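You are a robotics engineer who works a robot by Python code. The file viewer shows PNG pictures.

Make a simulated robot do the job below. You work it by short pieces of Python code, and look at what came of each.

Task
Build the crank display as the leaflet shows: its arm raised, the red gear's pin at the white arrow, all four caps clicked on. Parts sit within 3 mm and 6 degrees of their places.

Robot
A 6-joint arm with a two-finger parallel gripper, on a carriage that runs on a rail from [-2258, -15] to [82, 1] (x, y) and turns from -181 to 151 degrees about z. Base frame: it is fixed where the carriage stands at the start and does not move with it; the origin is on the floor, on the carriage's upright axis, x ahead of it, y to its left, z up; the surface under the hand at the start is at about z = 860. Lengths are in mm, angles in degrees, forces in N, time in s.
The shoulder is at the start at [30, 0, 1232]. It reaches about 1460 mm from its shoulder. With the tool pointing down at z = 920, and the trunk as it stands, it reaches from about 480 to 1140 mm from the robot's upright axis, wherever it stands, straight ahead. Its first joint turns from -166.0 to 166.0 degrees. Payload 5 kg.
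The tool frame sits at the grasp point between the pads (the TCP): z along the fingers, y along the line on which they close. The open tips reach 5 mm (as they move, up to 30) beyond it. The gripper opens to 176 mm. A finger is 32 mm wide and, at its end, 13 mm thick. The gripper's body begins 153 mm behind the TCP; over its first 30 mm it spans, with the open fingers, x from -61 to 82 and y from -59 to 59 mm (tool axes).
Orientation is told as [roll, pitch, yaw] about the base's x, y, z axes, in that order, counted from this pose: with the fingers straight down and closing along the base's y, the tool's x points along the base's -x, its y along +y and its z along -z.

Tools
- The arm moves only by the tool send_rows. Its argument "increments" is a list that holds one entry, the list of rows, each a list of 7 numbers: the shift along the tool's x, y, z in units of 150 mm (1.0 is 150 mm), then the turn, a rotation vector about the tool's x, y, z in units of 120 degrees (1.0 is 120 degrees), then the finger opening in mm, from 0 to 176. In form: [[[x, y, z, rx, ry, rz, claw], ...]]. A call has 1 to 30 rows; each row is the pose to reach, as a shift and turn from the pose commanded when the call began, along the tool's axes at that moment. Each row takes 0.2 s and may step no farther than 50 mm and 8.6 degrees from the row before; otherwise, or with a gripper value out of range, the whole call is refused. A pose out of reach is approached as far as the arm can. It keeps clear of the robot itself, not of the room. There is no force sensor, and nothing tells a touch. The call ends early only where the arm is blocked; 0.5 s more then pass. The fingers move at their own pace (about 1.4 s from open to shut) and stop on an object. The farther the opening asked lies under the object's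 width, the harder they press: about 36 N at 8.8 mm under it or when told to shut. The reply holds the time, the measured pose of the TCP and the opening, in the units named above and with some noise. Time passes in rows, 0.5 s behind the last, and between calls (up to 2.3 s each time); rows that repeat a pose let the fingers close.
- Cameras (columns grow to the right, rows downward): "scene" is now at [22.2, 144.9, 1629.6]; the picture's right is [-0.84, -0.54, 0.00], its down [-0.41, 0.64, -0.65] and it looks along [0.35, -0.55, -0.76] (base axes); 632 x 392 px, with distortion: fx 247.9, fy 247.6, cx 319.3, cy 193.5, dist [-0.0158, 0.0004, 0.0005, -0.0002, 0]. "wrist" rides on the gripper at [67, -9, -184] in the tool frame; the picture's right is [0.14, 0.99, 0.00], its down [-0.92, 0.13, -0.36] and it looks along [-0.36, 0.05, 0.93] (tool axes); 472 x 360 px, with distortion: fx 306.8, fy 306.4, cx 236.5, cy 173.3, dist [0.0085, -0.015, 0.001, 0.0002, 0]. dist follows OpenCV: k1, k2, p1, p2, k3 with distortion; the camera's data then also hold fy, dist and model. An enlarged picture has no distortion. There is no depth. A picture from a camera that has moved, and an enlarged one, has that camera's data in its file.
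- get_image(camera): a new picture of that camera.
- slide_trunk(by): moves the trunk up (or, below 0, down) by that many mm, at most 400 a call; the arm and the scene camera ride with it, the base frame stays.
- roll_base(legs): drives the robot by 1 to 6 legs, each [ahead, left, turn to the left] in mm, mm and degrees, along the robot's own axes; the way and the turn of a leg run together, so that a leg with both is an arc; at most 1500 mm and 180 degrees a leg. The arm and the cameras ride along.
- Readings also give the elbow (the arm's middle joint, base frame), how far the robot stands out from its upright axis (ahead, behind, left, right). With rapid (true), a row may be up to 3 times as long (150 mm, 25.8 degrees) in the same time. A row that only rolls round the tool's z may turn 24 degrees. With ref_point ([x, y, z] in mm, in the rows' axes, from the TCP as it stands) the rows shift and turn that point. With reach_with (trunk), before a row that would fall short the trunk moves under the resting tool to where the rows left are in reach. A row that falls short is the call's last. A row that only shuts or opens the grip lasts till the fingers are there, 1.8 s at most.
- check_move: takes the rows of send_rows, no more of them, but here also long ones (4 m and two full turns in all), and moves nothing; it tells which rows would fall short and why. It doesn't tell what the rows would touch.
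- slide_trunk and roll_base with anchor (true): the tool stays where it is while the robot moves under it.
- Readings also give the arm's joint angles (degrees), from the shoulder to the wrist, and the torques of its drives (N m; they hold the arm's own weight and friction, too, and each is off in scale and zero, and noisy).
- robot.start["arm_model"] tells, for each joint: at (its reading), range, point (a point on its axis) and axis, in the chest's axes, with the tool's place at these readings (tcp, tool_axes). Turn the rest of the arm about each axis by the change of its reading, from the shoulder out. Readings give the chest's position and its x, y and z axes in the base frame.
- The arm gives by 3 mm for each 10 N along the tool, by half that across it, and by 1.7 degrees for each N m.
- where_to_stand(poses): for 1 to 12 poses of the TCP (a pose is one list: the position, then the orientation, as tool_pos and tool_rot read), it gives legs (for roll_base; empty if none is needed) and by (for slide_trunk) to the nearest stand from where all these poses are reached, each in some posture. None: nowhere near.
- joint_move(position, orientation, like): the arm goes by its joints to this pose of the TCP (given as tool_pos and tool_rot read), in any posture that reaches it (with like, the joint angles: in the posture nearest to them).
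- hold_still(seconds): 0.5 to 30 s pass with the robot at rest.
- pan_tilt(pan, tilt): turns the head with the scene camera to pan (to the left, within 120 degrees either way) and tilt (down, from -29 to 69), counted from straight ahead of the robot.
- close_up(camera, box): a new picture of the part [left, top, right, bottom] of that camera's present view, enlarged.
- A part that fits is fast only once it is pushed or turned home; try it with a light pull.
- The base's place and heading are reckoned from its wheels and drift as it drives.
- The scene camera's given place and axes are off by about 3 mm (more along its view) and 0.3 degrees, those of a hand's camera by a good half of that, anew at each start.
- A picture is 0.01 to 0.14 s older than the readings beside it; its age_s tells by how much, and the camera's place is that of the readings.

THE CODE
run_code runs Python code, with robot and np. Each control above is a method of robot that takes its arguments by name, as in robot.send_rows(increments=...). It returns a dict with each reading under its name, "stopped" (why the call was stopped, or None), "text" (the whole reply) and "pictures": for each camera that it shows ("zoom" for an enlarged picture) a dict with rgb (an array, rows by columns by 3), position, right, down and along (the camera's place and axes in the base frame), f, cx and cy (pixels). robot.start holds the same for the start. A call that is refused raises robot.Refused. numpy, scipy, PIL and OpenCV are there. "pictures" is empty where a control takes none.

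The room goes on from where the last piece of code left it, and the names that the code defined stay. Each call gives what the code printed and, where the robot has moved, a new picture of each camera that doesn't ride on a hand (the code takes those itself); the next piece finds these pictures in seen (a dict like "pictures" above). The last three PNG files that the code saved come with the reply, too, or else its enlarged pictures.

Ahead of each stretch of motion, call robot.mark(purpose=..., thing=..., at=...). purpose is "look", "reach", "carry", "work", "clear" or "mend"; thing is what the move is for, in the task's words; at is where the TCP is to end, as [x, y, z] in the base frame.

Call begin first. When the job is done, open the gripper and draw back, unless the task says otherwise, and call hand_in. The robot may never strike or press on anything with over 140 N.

Request:
begin()

```text
The code runs in /workdir/runs/start0.
clock: 0.0
tool_pos: [-306.5, -561.4, 1166.6]
tool_rot: [-0.1, 0.0, 0.0]
opening: 175.9
joint angles: [121.0, 23.3, 0.0, 113.2, 0.0, 43.5, -121.0]
joint torques: [0.85, -48.3, -0.82, -19.63, -0.05, -0.1, -0.39]
elbow: [-124.7, -254.2, 1811.4]
trunk travel left (down, up): [-199.0, 151.0]
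robot x, y, heading: [2.3, 0.3, -0.0]
stands out: [313.0, 2489.0, 323.0, 681.0]
chest position: [0.4, 0.9, 1230.9]
chest axes: [[1.0, 0.0, 0.0], [0.0, 1.0, 0.0], [0.0, 0.0, 1.0]]
head pan, tilt: [-57.0, 49.3]
at 0 s; pictures: scene
```

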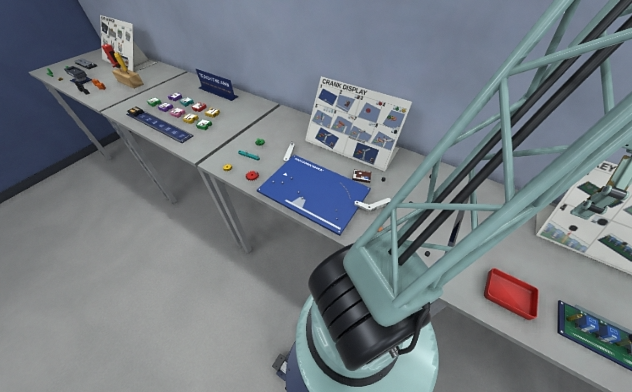

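```python
print(robot.start.keys())
for k,v in robot.start.items():
    if k!='pictures': print(k, v)
from PIL import Image
def save(p,name):
    Image.fromarray(p['rgb']).save(name)
r=robot.close_up(camera='scene',box=[300,65,420,175]); 
print(r['pictures'].keys()); z=r['pictures']['zoom']; print({k:v for k,v in z.items() if k!='rgb'}, z['rgb'].shape)
save(z,'a.png')
r=robot.close_up(camera='scene',box=[210,125,410,250]); save(r['pictures']['zoom'],'b.png')
r=robot.get_image(camera='wrist'); save(r['pictures']['wrist'],'c.png')
```

```text
dict_keys(['stopped', 'text', 'clock', 'tool_pos', 'tool_rot', 'opening', 'joint angles', 'joint torques', 'elbow', 'trunk travel left (down, up)', 'robot x, y, heading', 'stands out', 'chest position', 'chest axes', 'head pan, tilt', 'pictures', 'arm_model'])
stopped None
text clock: 0.0
tool_pos: [-306.5, -561.4, 1166.6]
tool_rot: [-0.1, 0.0, 0.0]
opening: 175.9
joint angles: [121.0, 23.3, 0.0, 113.2, 0.0, 43.5, -121.0]
joint torques: [0.85, -48.3, -0.82, -19.63, -0.05, -0.1, -0.39]
elbow: [-124.7, -254.2, 1811.4]
trunk travel left (down, up): [-199.0, 151.0]
robot x, y, heading: [2.3, 0.3, -0.0]
stands out: [313.0, 2489.0, 323.0, 681.0]
chest position: [0.4, 0.9, 1230.9]
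chest axes: [[1.0, 0.0, 0.0], [0.0, 1.0, 0.0], [0.0, 0.0, 1.0]]
head pan, tilt: [-57.0, 49.3]
clock 0.0
tool_pos [-306.5, -561.4, 1166.6]
tool_rot [-0.1, 0.0, 0.0]
opening 175.9
joint angles [121.0, 23.3, 0.0, 113.2, 0.0, 43.5, -121.0]
joint torques [0.85, -48.3, -0.82, -19.63, -0.05, -0.1, -0.39]
elbow [-124.7, -254.2, 1811.4]
trunk travel left (down, up) [-199.0, 151.0]
robot x, y, heading [2.3, 0.3, -0.0]
stands out [313.0, 2489.0, 323.0, 681.0]
chest position [0.4, 0.9, 1230.9]
chest axes [[1.0, 0.0, 0.0], [0.0, 1.0, 0.0], [0.0, 0.0, 1.0]]
head pan, tilt [-57.0, 49.3]
arm_model {'at': [121.02, 23.32, 0.0, 113.22, -0.01, 43.47, -121.01], 'range': [[-164.0, 164.0], [-84.0, 118.0], [0.0, 0.0], [2.0, 147.0], [-164.0, 164.0], [-115.0, 115.0], [-172.0, 172.0]], 'point': [[30.0, 0.0, -178.0], [30.0, 0.0, 0.0], [-9.8, -66.1, 179.0], [-123.8, -255.8, 578.7], [-194.0, -372.5, 500.4], [-307.4, -561.1, 268.3], [-307.4, -561.1, 198.3]], 'axis': [[0.0, 0.0, -1.0], [0.857, -0.5153, 0.0], [0.0, 0.0, 0.0], [0.857, -0.5153, 0.0], [-0.3545, -0.5896, -0.7258], [0.8571, -0.5152, -0.0001], [-0.0001, 0.0001, -1.0]], 'slides': [False, False, False, False, False, False, False], 'tcp': [-307.4, -561.1, -64.7], 'tool_axes': [[-1.0, 0.0, 0.0001], [0.0, 1.0, 0.0001], [-0.0001, 0.0001, -1.0]]}
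dict_keys(['zoom'])
{'position': array([  22.2,  144.9, 1629.6]), 'right': array([-0.839 , -0.5441,  0.    ]), 'down': array([-0.4125,  0.636 , -0.6521]), 'along': array([ 0.3548, -0.5471, -0.7581]), 'f': 867.9, 'cx': 172.1, 'cy': 454.0, 'age_s': 0.032} (389, 632, 3)
at 0 s; pictures: a.png, b.png, c.png
```

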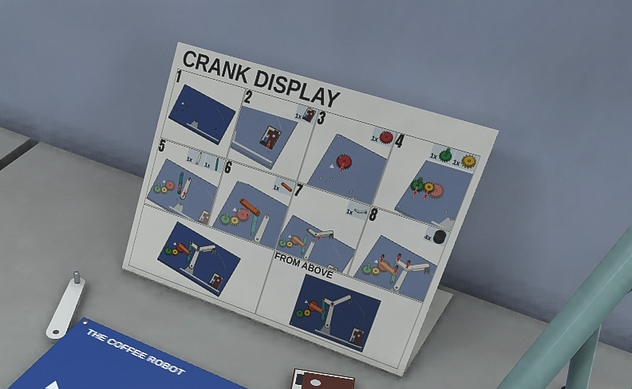

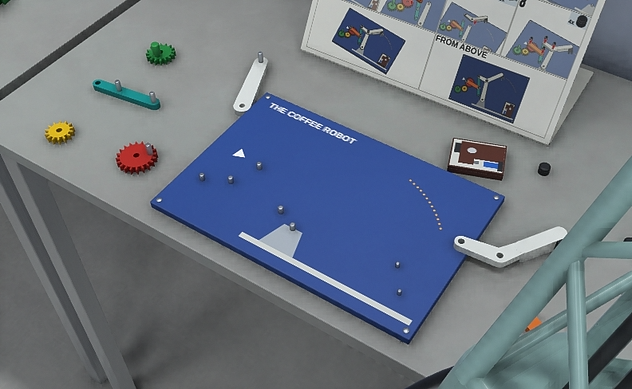

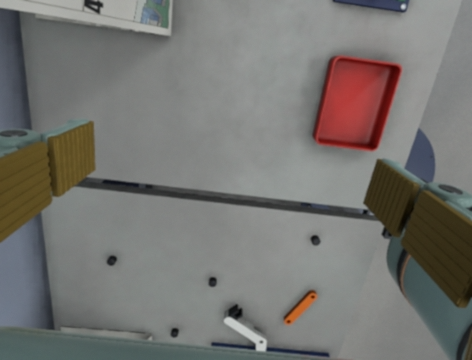

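```python
def cu(box,name,cam='scene',up=2):
    r=robot.close_up(camera=cam,box=box); z=r['pictures']['zoom']
    im=Image.fromarray(z['rgb']); 
    if up!=1: im=im.resize((im.width*up,im.height*up),Image.LANCZOS)
    im.save(name); return z
cu([308,86,362,130],'a.png');cu([355,96,409,140],'b.png');cu([305,120,400,175],'c.png')
```

```text
at 0 s; pictures: a.png, b.png, c.png
```

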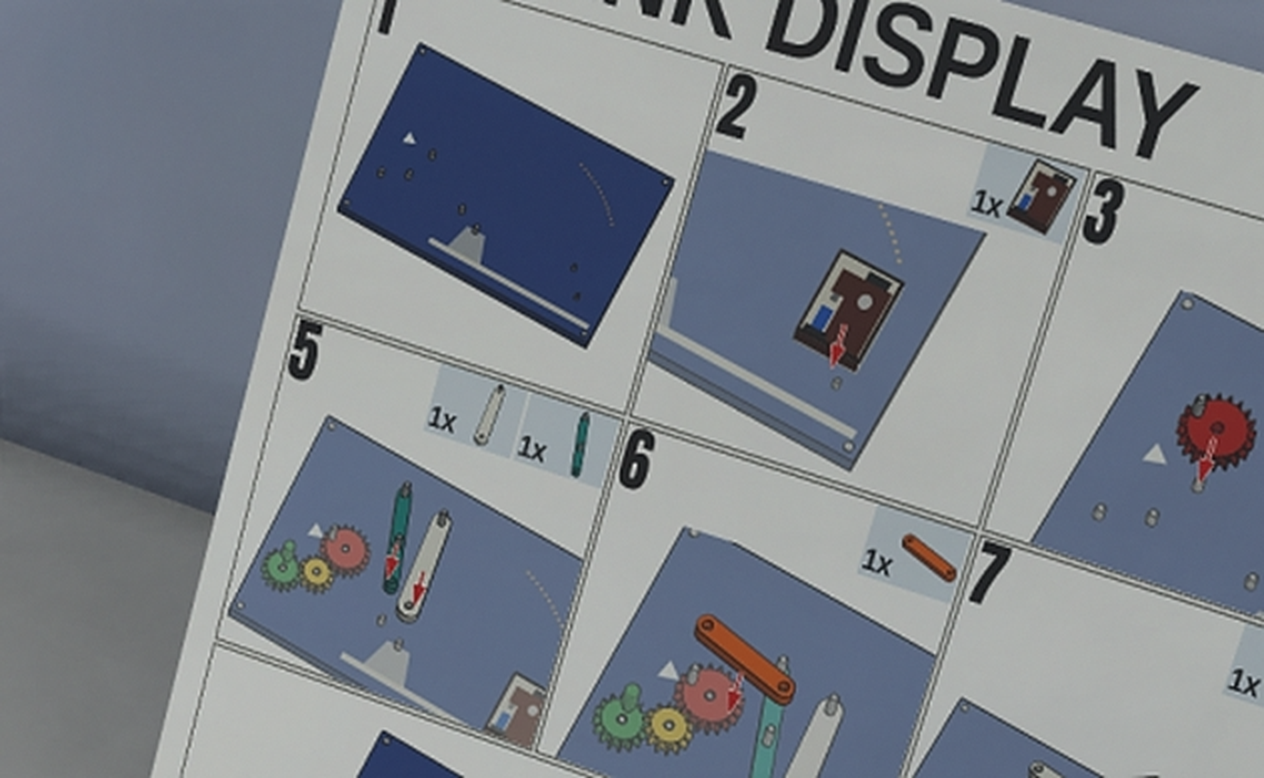

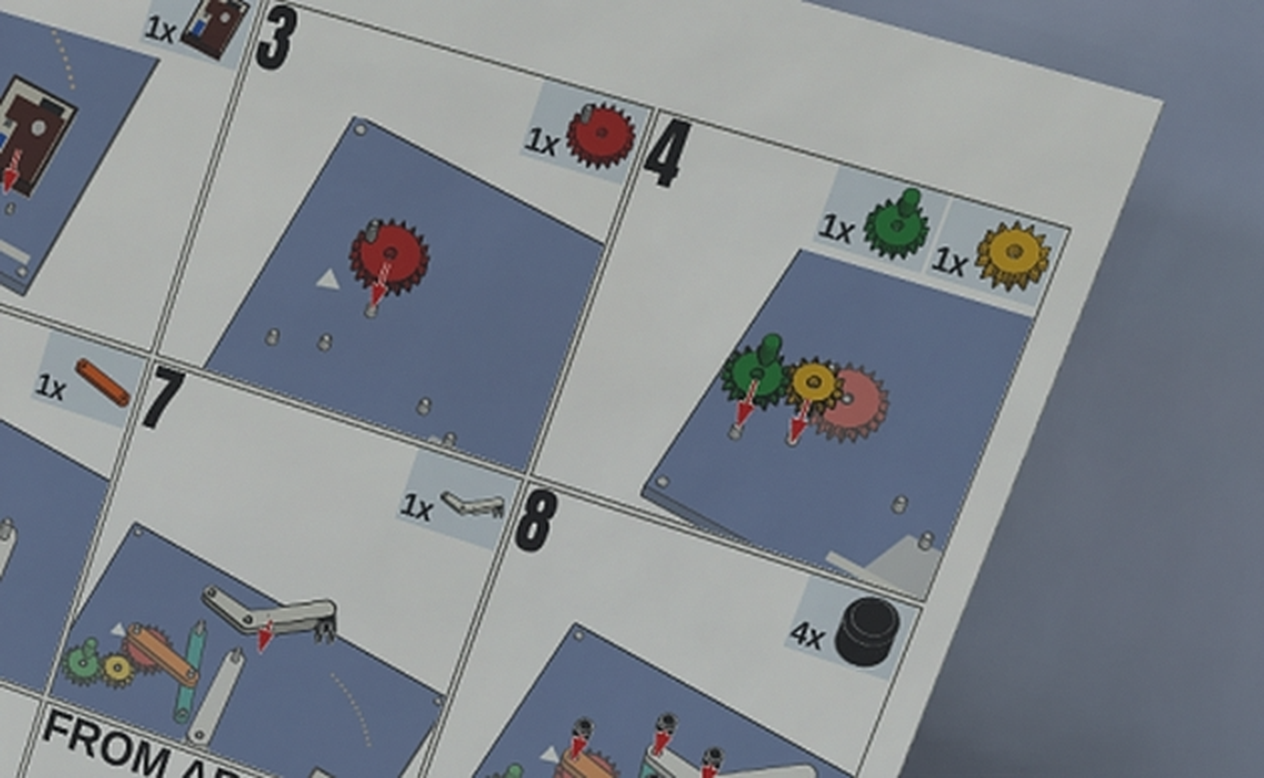

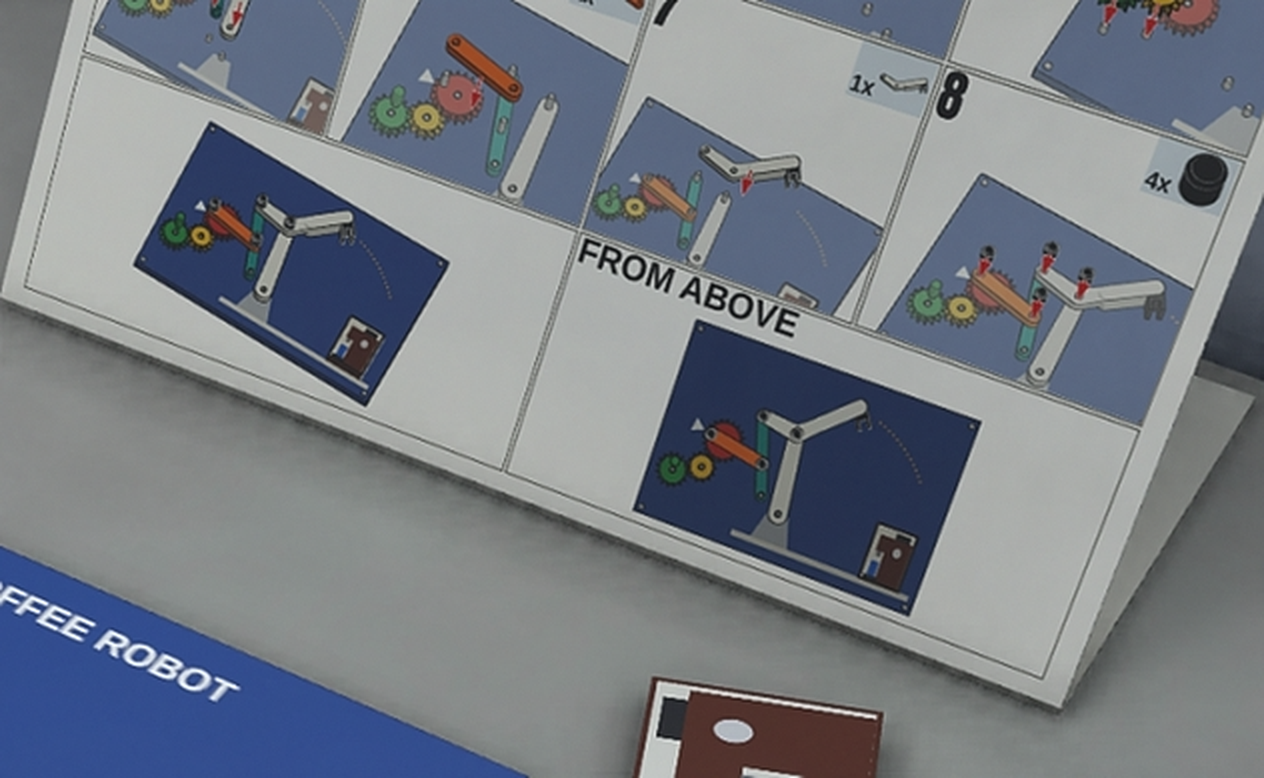

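```python
import cv2
def ray(p,u,v):
    if 'dist' in p and p.get('dist') is not None:
        K=np.array([[p.get('fx',p['f']),0,p['cx']],[0,p.get('fy',p['f']),p['cy']],[0,0,1]],float)
        xy=cv2.undistortPoints(np.array([[[u,v]]],float),K,np.array(p['dist'],float))[0,0]
    else: xy=[(u-p['cx'])/p['f'],(v-p['cy'])/p['f']]
    d=np.array(p['along'])+xy[0]*np.array(p['right'])+xy[1]*np.array(p['down'])
    return np.array(p['position'],float),d/np.linalg.norm(d)
def onz(p,u,v,z):
    o,d=ray(p,u,v); return o+d*(z-o[2])/d[2]
def proj(p,P):
    P=np.asarray(P,float); q=P-np.array(p['position'])
    M=np.linalg.inv(np.array([p['right'],p['down'],p['along']]).T)
    c=q@M.T
    x=c[...,0]/c[...,2]; y=c[...,1]/c[...,2]
    if p.get('dist') is not None:
        k1,k2,p1,p2,k3=p['dist']; r2=x*x+y*y; rad=1+k1*r2+k2*r2*r2+k3*r2**3
        x,y=x*rad+2*p1*x*y+p2*(r2+2*x*x), y*rad+p1*(r2+2*y*y)+2*p2*x*y
        return np.stack([p['f']*x+p['cx'],p.get('fy',p['f'])*y+p['cy']],-1)
    return np.stack([p['f']*x+p['cx'],p['f']*y+p['cy']],-1)
def ortho(p,x0,x1,y0,y1,z,s=2):
    # picture: right = -x, down = +y  (as seen by the robot facing -y)
    xs=np.arange(x1,x0,-1/s); ys=np.arange(y0,y1,1/s)
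    X,Y=np.meshgrid(xs,ys); uv=proj(p,np.stack([X,Y,np.full_like(X,z)],-1)).astype(np.float32)
    return cv2.remap(p['rgb'],uv[...,0],uv[...,1],cv2.INTER_CUBIC)
print({k:v for k,v in robot.start['pictures']['scene'].items() if k!='rgb'})
S0={}
S0['a']=cu([215,130,320,195],'a.png');S0['b']=cu([255,150,360,235],'b.png');S0['c']=cu([330,160,435,260],'c.png')
p=robot.start['pictures']['scene']
for n,(u,v) in dict(red=(252,176),yel=(227,167),grn=(260,142),teal=(249,156),white=(289,152),mach=(362,176),bent=(372,205),c1=(383,179),c2=(428,254),b1=(257,189),b2=(294,156),b3=(371,187),b4=(339,233)).items():
    print(n,onz(p,u,v,865).round())
```

```text
{'position': array([  22.2,  144.9, 1629.6]), 'right': array([-0.839 , -0.5441,  0.    ]), 'down': array([-0.4125,  0.636 , -0.6521]), 'along': array([ 0.3548, -0.5471, -0.7581]), 'f': 247.9, 'cx': 319.3, 'cy': 193.5, 'fy': 247.6, 'dist': array([-0.0158,  0.0004,  0.0005, -0.0002,  0.    ]), 'model': 'radial', 'age_s': 0.032}
red [ 680. -332.  865.]
yel [ 814. -313.  865.]
grn [ 811. -530.  865.]
teal [ 783. -422.  865.]
white [ 643. -547.  865.]
mach [ 279. -592.  865.]
bent [ 175. -469.  865.]
c1 [ 195. -625.  865.]
c2 [ -74. -380.  865.]
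b1 [ 610. -287.  865.]
b2 [ 606. -537.  865.]
b3 [ 219. -554.  865.]
b4 [ 219. -289.  865.]
at 0 s; pictures: a.png, b.png, c.png
```

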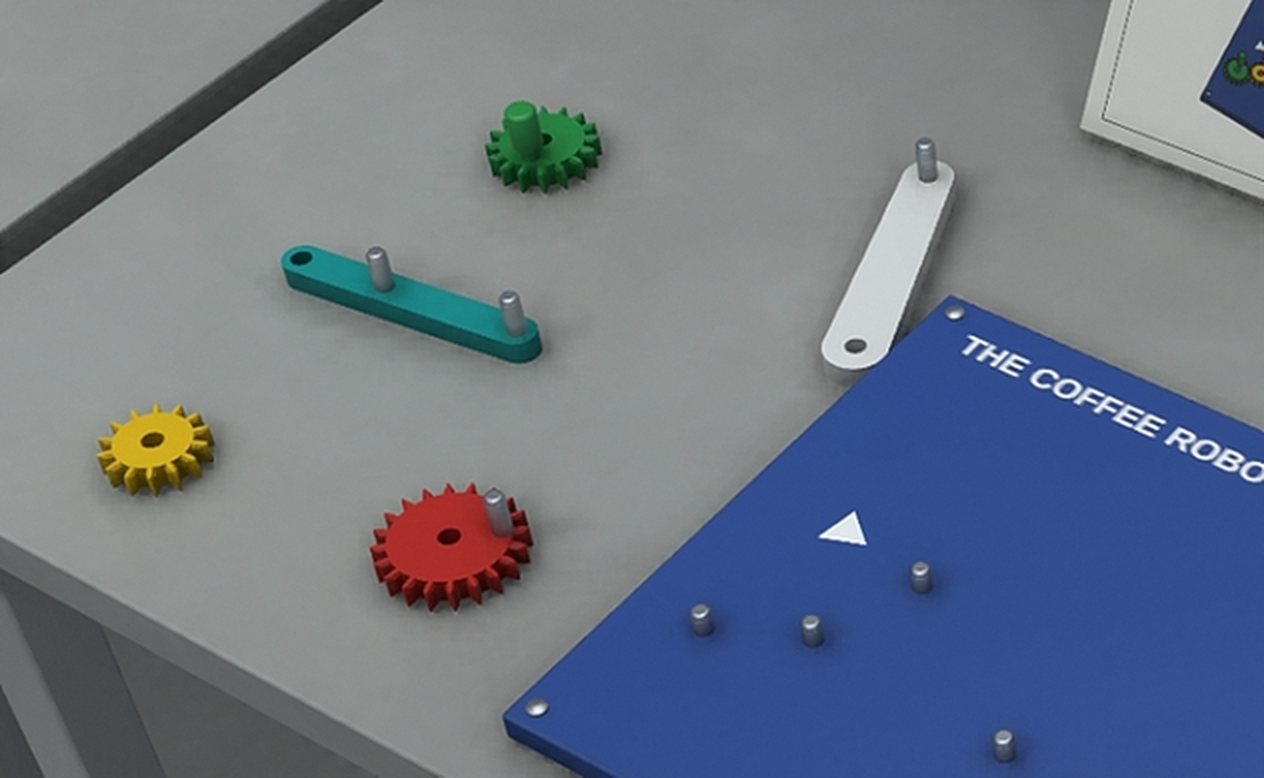

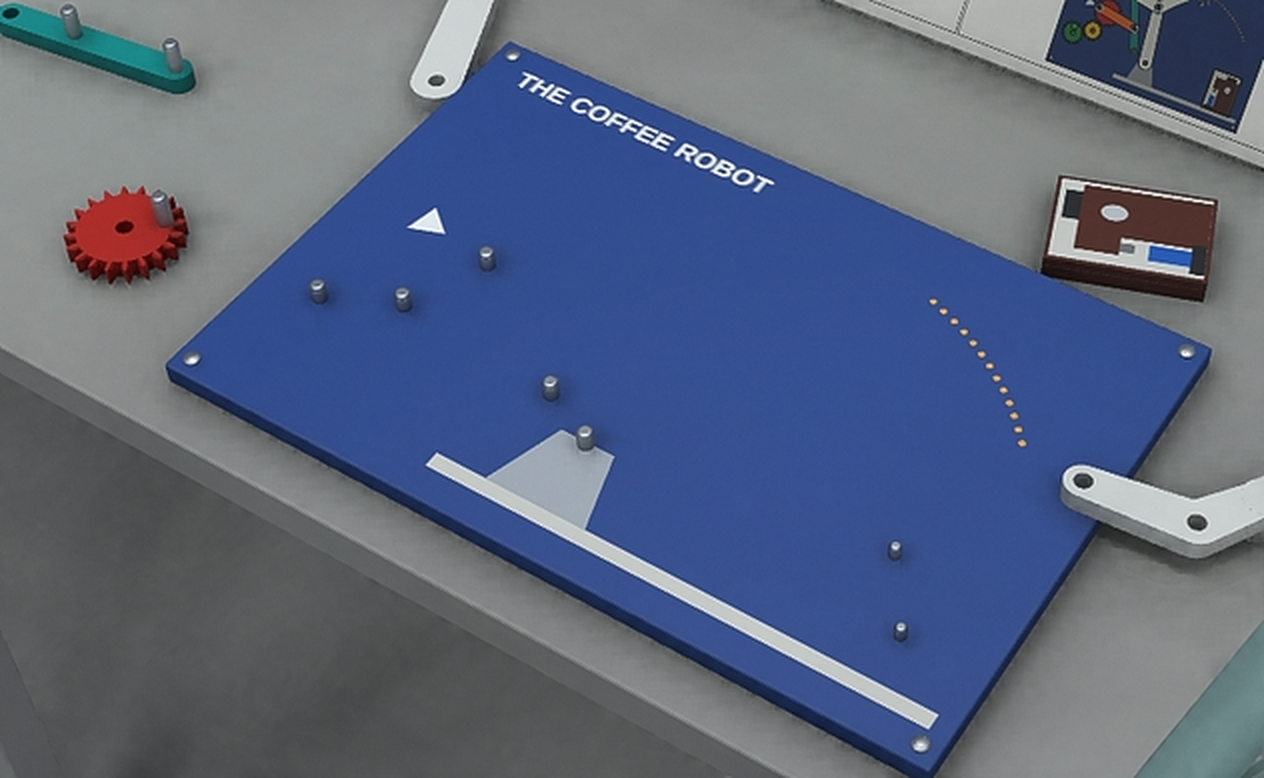

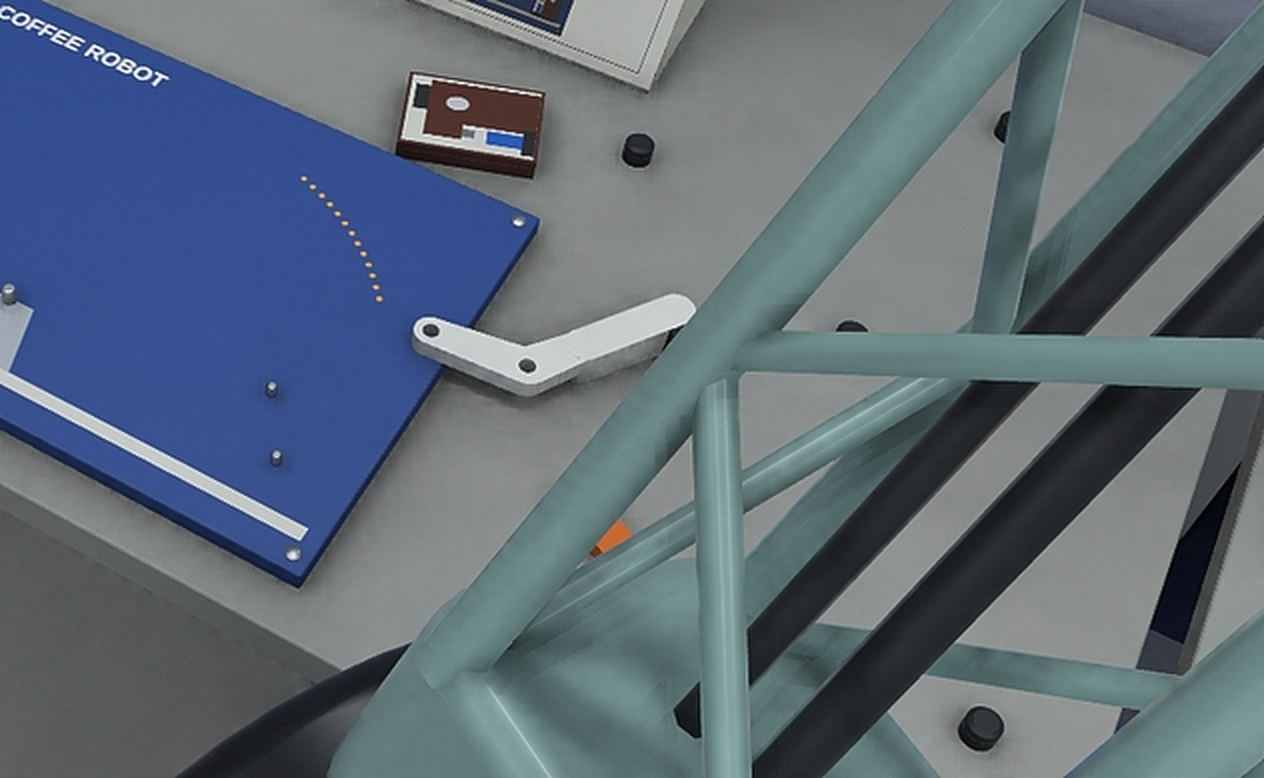

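```python
W0=robot.get_image(camera='wrist')['pictures']['wrist']
print({k:v for k,v in W0.items() if k!='rgb'})
S0['w']=cu([205,280,330,360],'a.png',cam='wrist')
S0['d']=cu([345,165,400,215],'b.png')
S0['e']=cu([270,135,310,170],'c.png')
```

```text
{'position': array([-373.8, -572.2, 1349.8]), 'right': array([-1.391e-01,  9.903e-01,  5.000e-04]), 'down': array([0.9229, 0.1295, 0.3626]), 'along': array([ 0.359 ,  0.0509, -0.932 ]), 'f': 306.8, 'cx': 236.5, 'cy': 173.3, 'fy': 306.4, 'dist': array([ 0.0085, -0.015 ,  0.001 ,  0.0002,  0.    ]), 'model': 'radial', 'age_s': 0.031}
at 0 s; pictures: a.png, b.png, c.png
```

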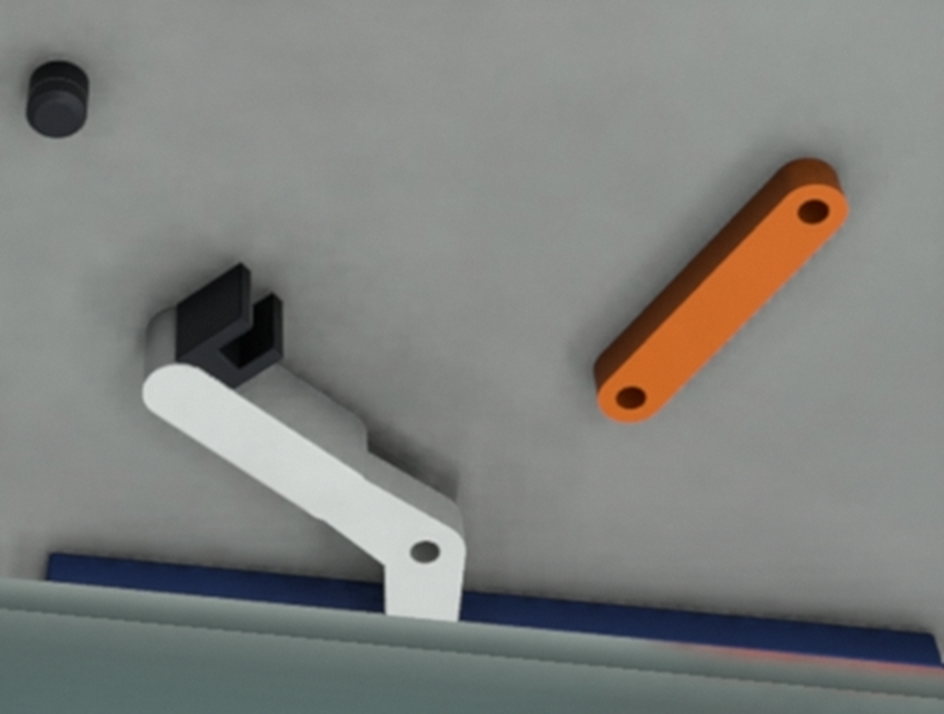

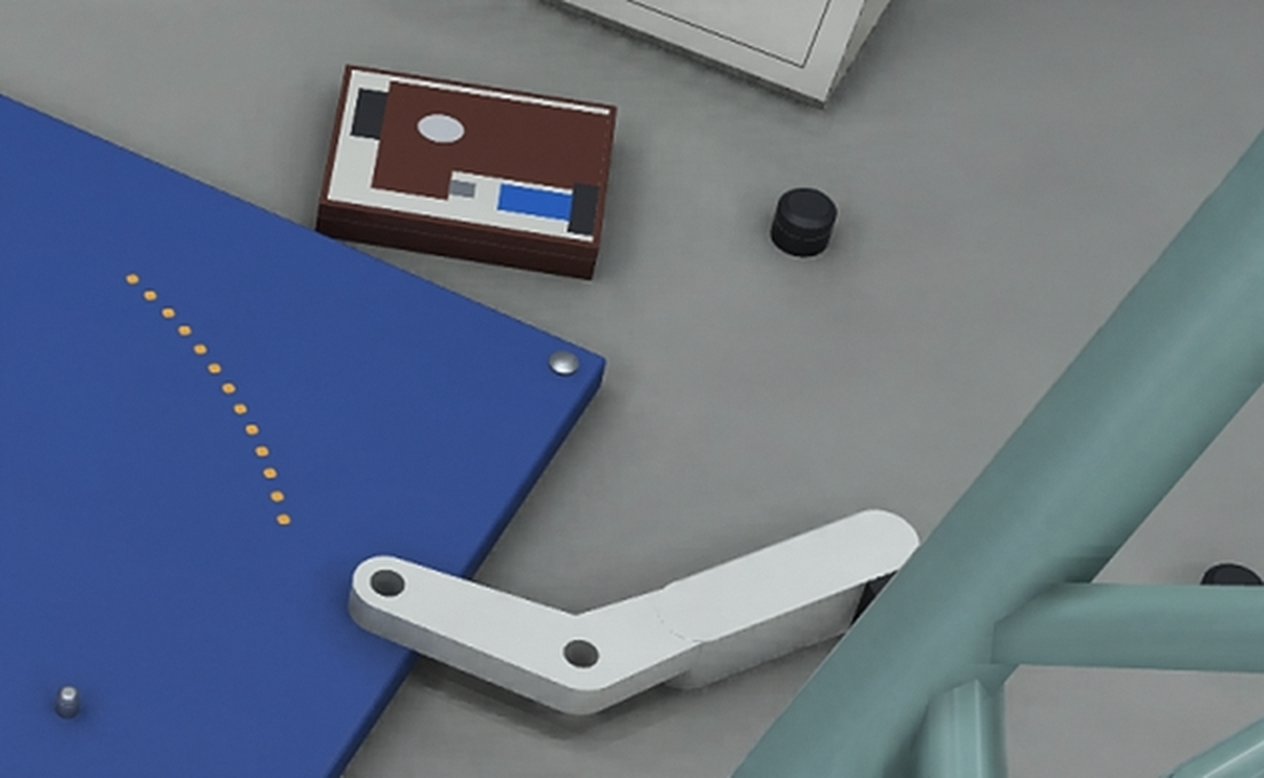

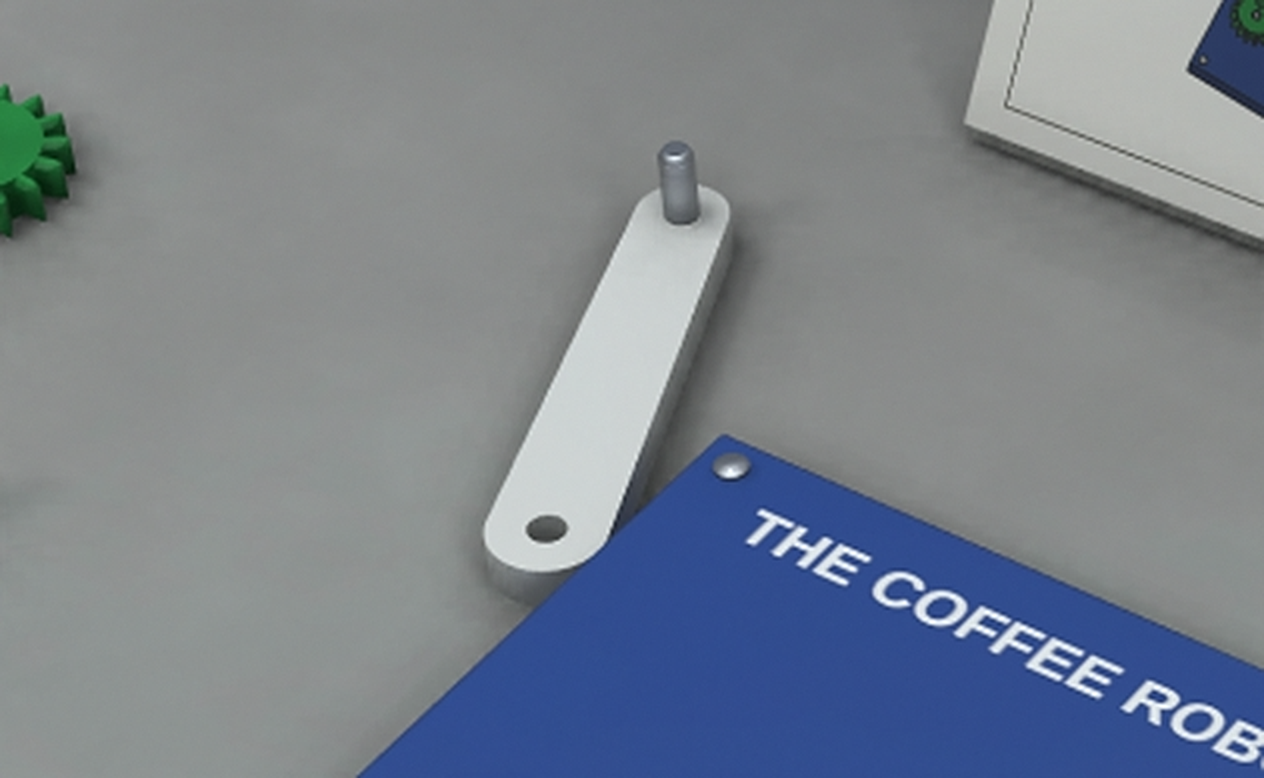

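```python
def tri(obs):
    A=np.zeros((3,3));b=np.zeros(3)
    rs=[ray(p,u,v) for p,u,v in obs]
    for o,d in rs:
        M=np.eye(3)-np.outer(d,d);A+=M;b+=M@o
    X=np.linalg.solve(A,b)
    return X,[np.linalg.norm(np.cross(X-o,d)) for o,d in rs]
def h(u,v): return (u+0.5)/2-0.5,(v+0.5)/2-0.5
print('bent hole',tri([(S0['d'],*h(581,653)),(S0['w'],*h(425,551))]))
print('board corner',tri([(S0['d'],*h(605,359)),(S0['w'],*h(47,578))]))
print('board corner bottom',tri([(S0['d'],*h(602,381)),(S0['w'],*h(50,553))]))
def ortho_multi(ps,x0,x1,y0,y1,z,s=2):
    xs=np.arange(x1,x0,-1/s); ys=np.arange(y0,y1,1/s)
    X,Y=np.meshgrid(xs,ys); out=np.zeros(X.shape+(3,),np.uint8)
    for p in ps:
        uv=proj(p,np.stack([X,Y,np.full_like(X,z)],-1)).astype(np.float32)
        H,Wd=p['rgb'].shape[:2]
        m=(uv[...,0]>0)&(uv[...,0]<Wd-1)&(uv[...,1]>0)&(uv[...,1]<H-1)
        im=cv2.remap(p['rgb'],uv[...,0],uv[...,1],cv2.INTER_CUBIC); out[m]=im[m]
    return out
def grid(im,x0,x1,y0,y1,s,step=50):
    im=im.copy()
    for x in np.arange(np.ceil(x0/step)*step,x1,step):
        u=int(round((x1-x)*s)); cv2.line(im,(u,0),(u,10),(255,255,0),1); cv2.putText(im,str(int(x)),(u+2,20),0,0.4,(255,255,0),1)
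    for y in np.arange(np.ceil(y0/step)*step,y1,step):
        v=int(round((y-y0)*s)); cv2.line(im,(0,v),(10,v),(255,255,0),1); cv2.putText(im,str(int(y)),(12,v+4),0,0.4,(255,255,0),1)
    return im
o=ortho_multi([p,S0['c'],S0['b'],S0['a'],S0['d'],S0['e']],-150,900,-720,-230,872,1.5)
Image.fromarray(grid(o,-150,900,-720,-230,1.5)).save('a.png')
# leaflet from above
S0['L']=cu([350,140,382,168],'b.png')
S0['L2']=cu([312,125,344,153],'c.png')
```

```text
bent hole (array([ 176.02413105, -443.10165669,  878.75011506]), [np.float64(0.9785749237668716), np.float64(0.9785749237668481)])
board corner (array([ 215.66806508, -545.19725813,  866.90564083]), [np.float64(1.355599814096006), np.float64(1.3555998140960415)])
board corner bottom (array([ 215.06382112, -544.88576097,  859.01954265]), [np.float64(1.1827359169711784), np.float64(1.1827359169713099)])
at 0 s; pictures: a.png, b.png, c.png
```

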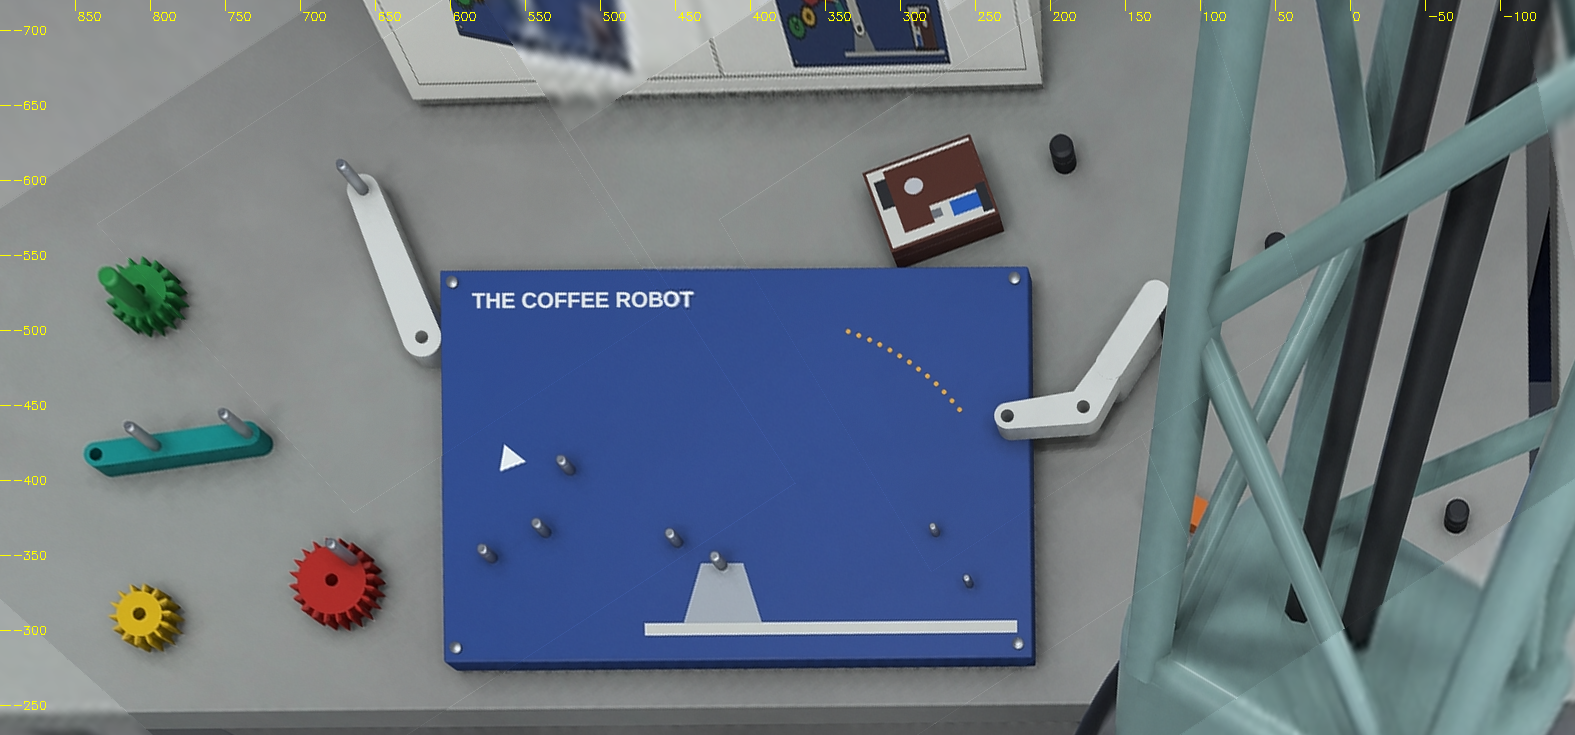

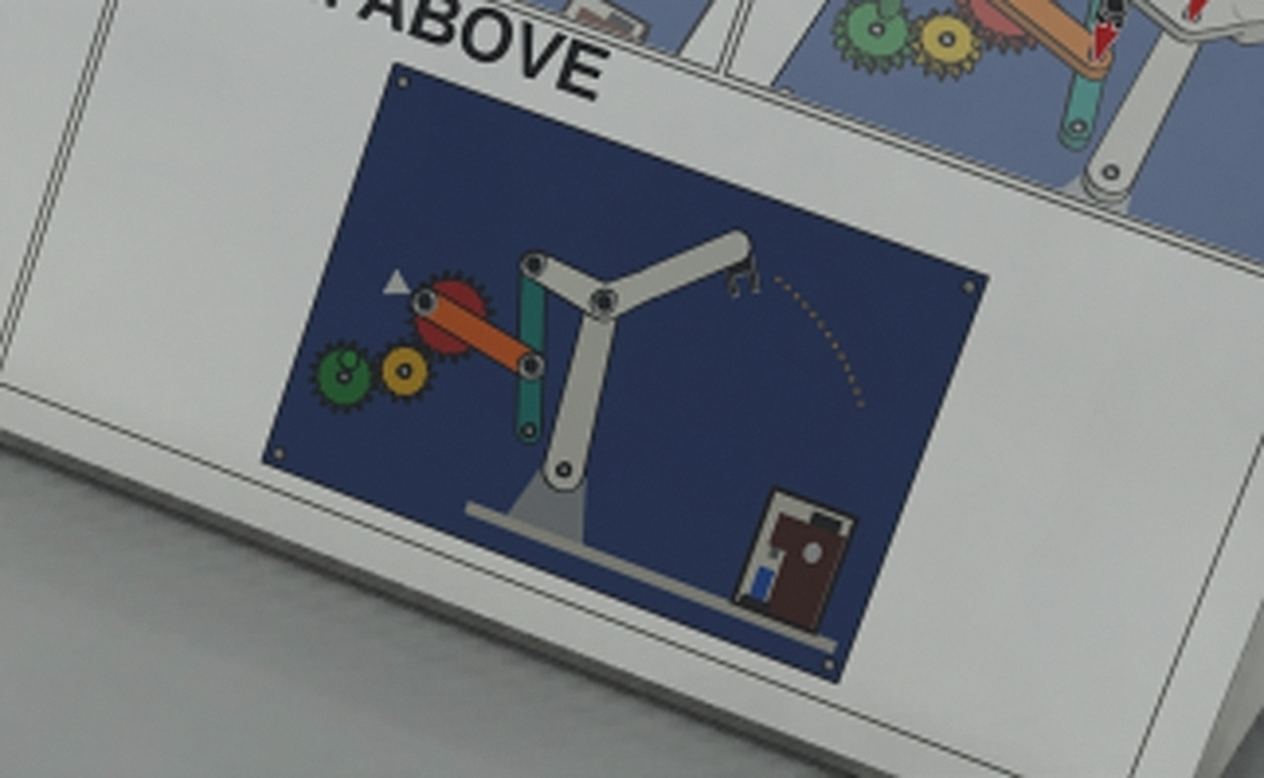

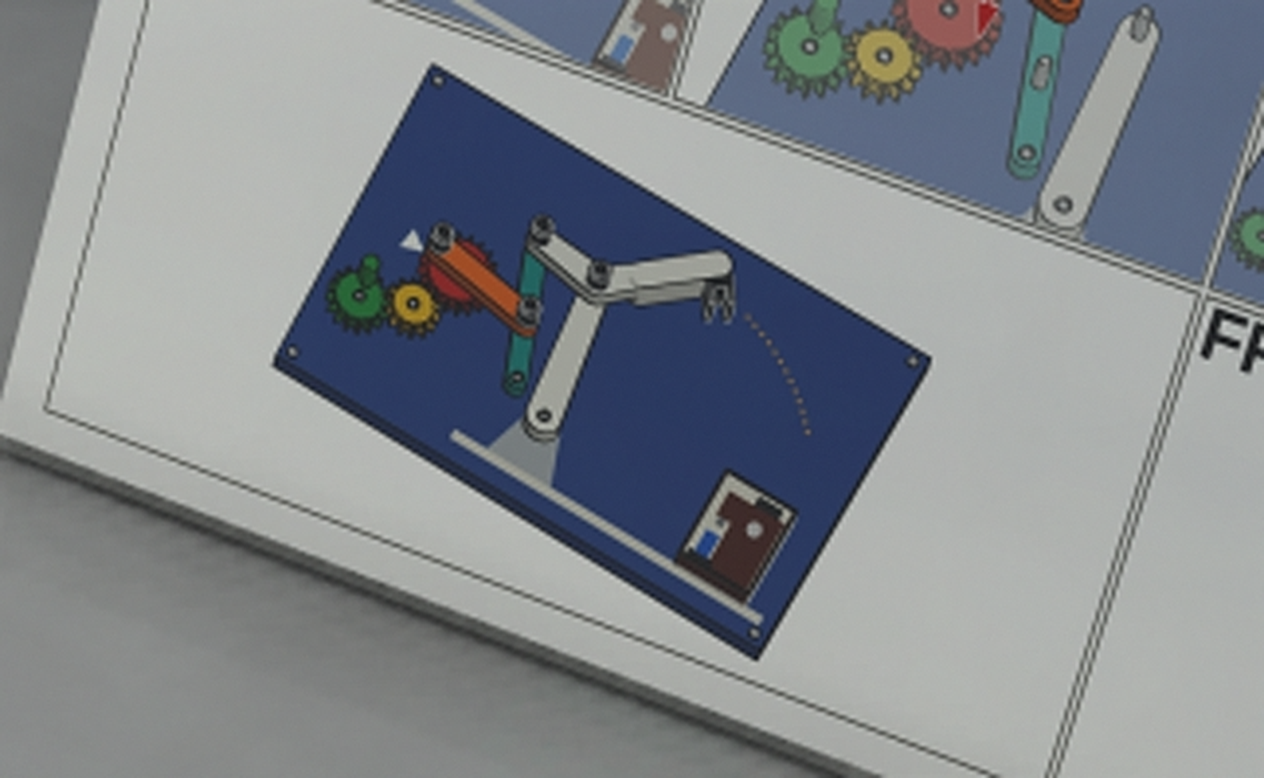

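```python
ZB=867
cor=[onz(S0['b'],*h(*uv),ZB) for uv in [(509,42),(1211,349),(931,766),(166,366)]]
scr=[onz(S0['b'],*h(*uv),ZB+1) for uv in [(513,56),(1187,352),(921,744),(192,359)]]
print(np.round(cor,1),np.round(scr,1))
for i in range(4): print(np.linalg.norm(cor[i]-cor[(i+1)%4]),np.linalg.norm(scr[i]-scr[(i+1)%4]))
# average several leaflet pictures
acc=[]
for i in range(6):
    z=robot.close_up(camera='scene',box=[350,140,382,168])['pictures']['zoom']; acc.append(z['rgb'].astype(float))
Lm=np.mean(acc,0).astype(np.uint8)
src=np.float32([h(403,82),h(969,287),h(829,664),h(279,454)])
s=3; x1,y0=630,-570
dst=np.float32([[(x1-q[0])*s,(q[1]-y0)*s] for q in scr])
Hm=cv2.getPerspectiveTransform(src,dst)
Lr=cv2.warpPerspective(Lm,Hm,(430*s,300*s),flags=cv2.INTER_CUBIC)
Br=ortho_multi([S0['b']],200,630,-570,-270,ZB,s)
Image.fromarray(grid(Lr,200,630,-570,-270,s)).save('a.png')
Image.fromarray(grid(((Lr.astype(float)+Br)/2*1.3).clip(0,255).astype(np.uint8),200,630,-570,-270,s)).save('b.png')
P1=[[279,-590,885,0,0,0],[265,-348,885,0,0,0],[677,-333,885,0,0,0],[806,-310,885,0,0,0],[805,-525,885,0,0,0],[790,-420,885,0,0,0],[640,-560,885,0,0,0],[805,-525,985,0,0,0]]
print(robot.where_to_stand(poses=P1))
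P2=[[100,-360,885,0,0,0],[-72,-372,885,0,0,0],[190,-615,885,0,0,0],[540,-410,900,0,0,0],[400,-480,900,0,0,0]]
print(robot.where_to_stand(poses=P2))
print(robot.where_to_stand(poses=P1[:5]+P2))
```

```text
[[ 610.3 -543.5  867. ]
 [ 216.7 -546.2  867. ]
 [ 214.2 -287.6  867. ]
 [ 606.4 -281.3  867. ]] [[ 601.3 -535.   868. ]
 [ 224.8 -537.8  868. ]
 [ 222.2 -293.5  868. ]
 [ 598.7 -290.3  868. ]]
393.6140835497874 376.55439359421155
258.6894820125382 244.25688898363515
392.207057710884 376.4516870886867
262.256056404194 244.7495235355768
{'stopped': None, 'text': 'legs: [[0.0, 0.0, 15.0]]\nby: 100.0', 'legs': [[0.0, 0.0, 15.0]], 'by': 100.0, 'pictures': {}}
{'stopped': None, 'text': 'legs: [[-306.5, -2.0, 0.0], [0.0, 0.0, 15.0]]\nby: 100.0', 'legs': [[-306.5, -2.0, 0.0], [0.0, 0.0, 15.0]], 'by': 100.0, 'pictures': {}}
{'stopped': None, 'text': 'legs: None\nby: None', 'legs': None, 'by': None, 'pictures': {}}
at 0 s; pictures: scene, a.png, b.png
```

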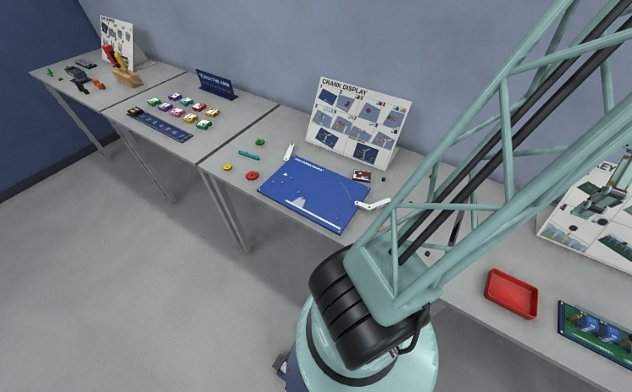

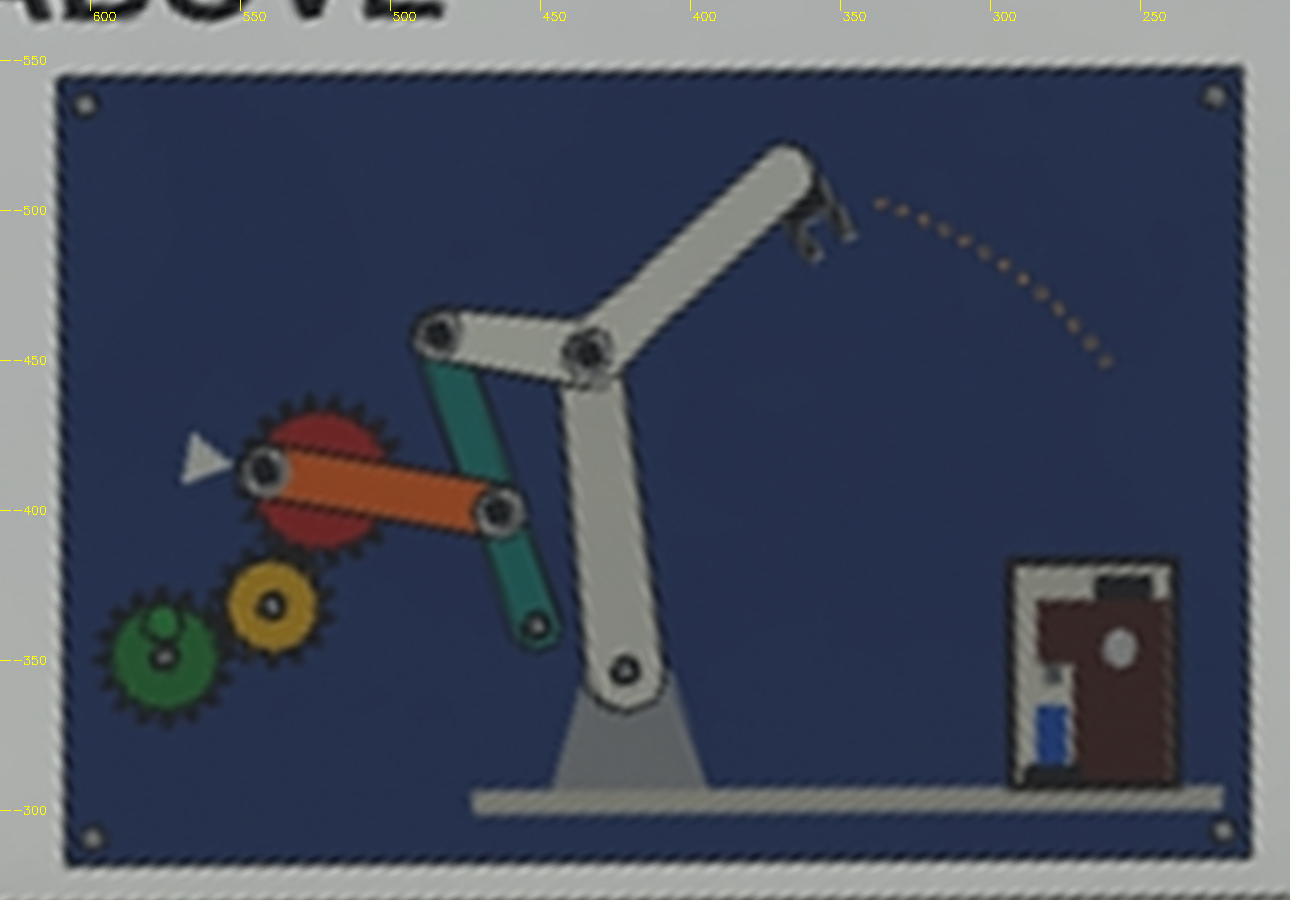

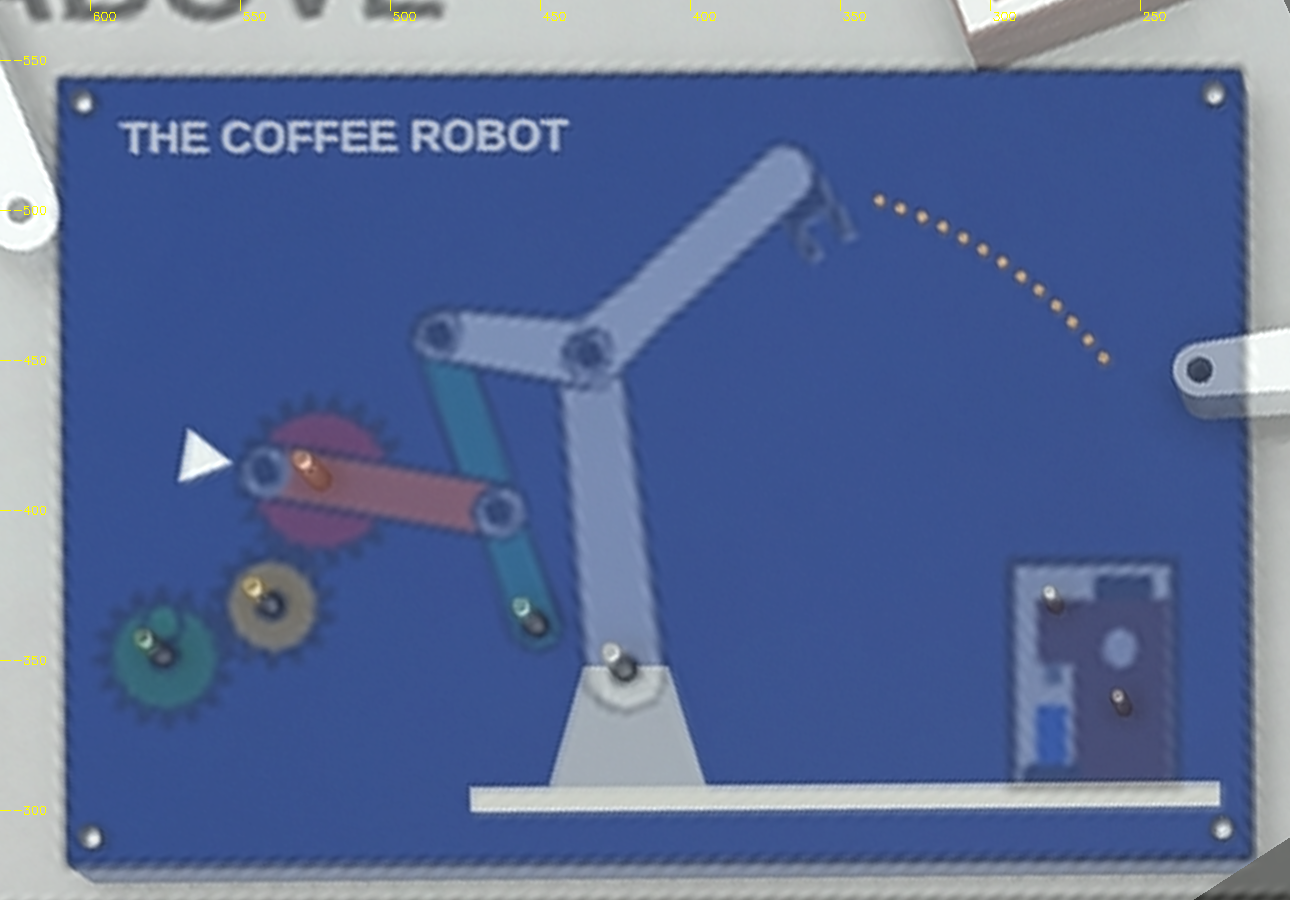

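```python
from scipy.spatial.transform import Rotation as Rot, Slerp
r=robot.get_image(camera='wrist'); print(r.keys()); print(r['text'])
for i in range(5):
    r=robot.get_image(camera='wrist'); q=r['pictures']['wrist']
    print(r.get('tool_pos'),r.get('tool_rot'),q['position'],q['right'],q['along'])
r=robot.close_up(camera='wrist',box=[0,100,120,200]); print(r.keys(), {k:v for k,v in r['pictures']['zoom'].items() if k!='rgb'})
save(r['pictures']['zoom'],'a.png')
# leaflet
bl=onz(S0['a'],*h(1082,128),859); br=onz(S0['c'],*h(650,90),859); print(bl,br,np.linalg.norm(bl-br))
e=(br-bl)/np.linalg.norm(br-bl)
o,d=ray(p,411.5,101); t=((br-o)@e)/(d@e); print('top right',o+t*d, np.linalg.norm(o+t*d-br))
o,d=ray(p,321,76.5); t=((bl-o)@e)/(d@e); print('top left',o+t*d, np.linalg.norm(o+t*d-bl))
```

```text
dict_keys(['stopped', 'text', 'taken', 'pictures'])
taken
None None [-373.8 -572.2 1349.8] [-1.391e-01  9.903e-01  5.000e-04] [ 0.359   0.0509 -0.932 ]
None None [-373.8 -572.2 1349.8] [-1.391e-01  9.903e-01  5.000e-04] [ 0.359   0.0509 -0.932 ]
None None [-373.8 -572.2 1349.8] [-1.391e-01  9.903e-01  5.000e-04] [ 0.359   0.0509 -0.932 ]
None None [-373.8 -572.2 1349.8] [-1.391e-01  9.903e-01  5.000e-04] [ 0.359   0.0509 -0.932 ]
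None None [-373.8 -572.2 1349.8] [-1.391e-01  9.903e-01  5.000e-04] [ 0.359   0.0509 -0.932 ]
dict_keys(['stopped', 'text', '3.56 times; it has an f, cx and cy of its own', 'pictures']) {'position': array([-373.8, -572.2, 1349.8]), 'right': array([-1.391e-01,  9.903e-01,  5.000e-04]), 'down': array([0.9229, 0.1295, 0.3626]), 'along': array([ 0.359 ,  0.0509, -0.932 ]), 'f': 1091.2, 'cx': 864.2, 'cy': 262.1, 'age_s': 0.031}
[ 634.72918596 -668.04385908  859.        ] [ 208.3399082  -678.79315685  859.        ] 426.52475144159433
top right [ 211.67535586 -811.09939177 1133.72167536] 304.93944303529196
top left [ 638.55730043 -819.8925656  1121.97305005] 303.689823973173
at 0 s; pictures: a.png
```

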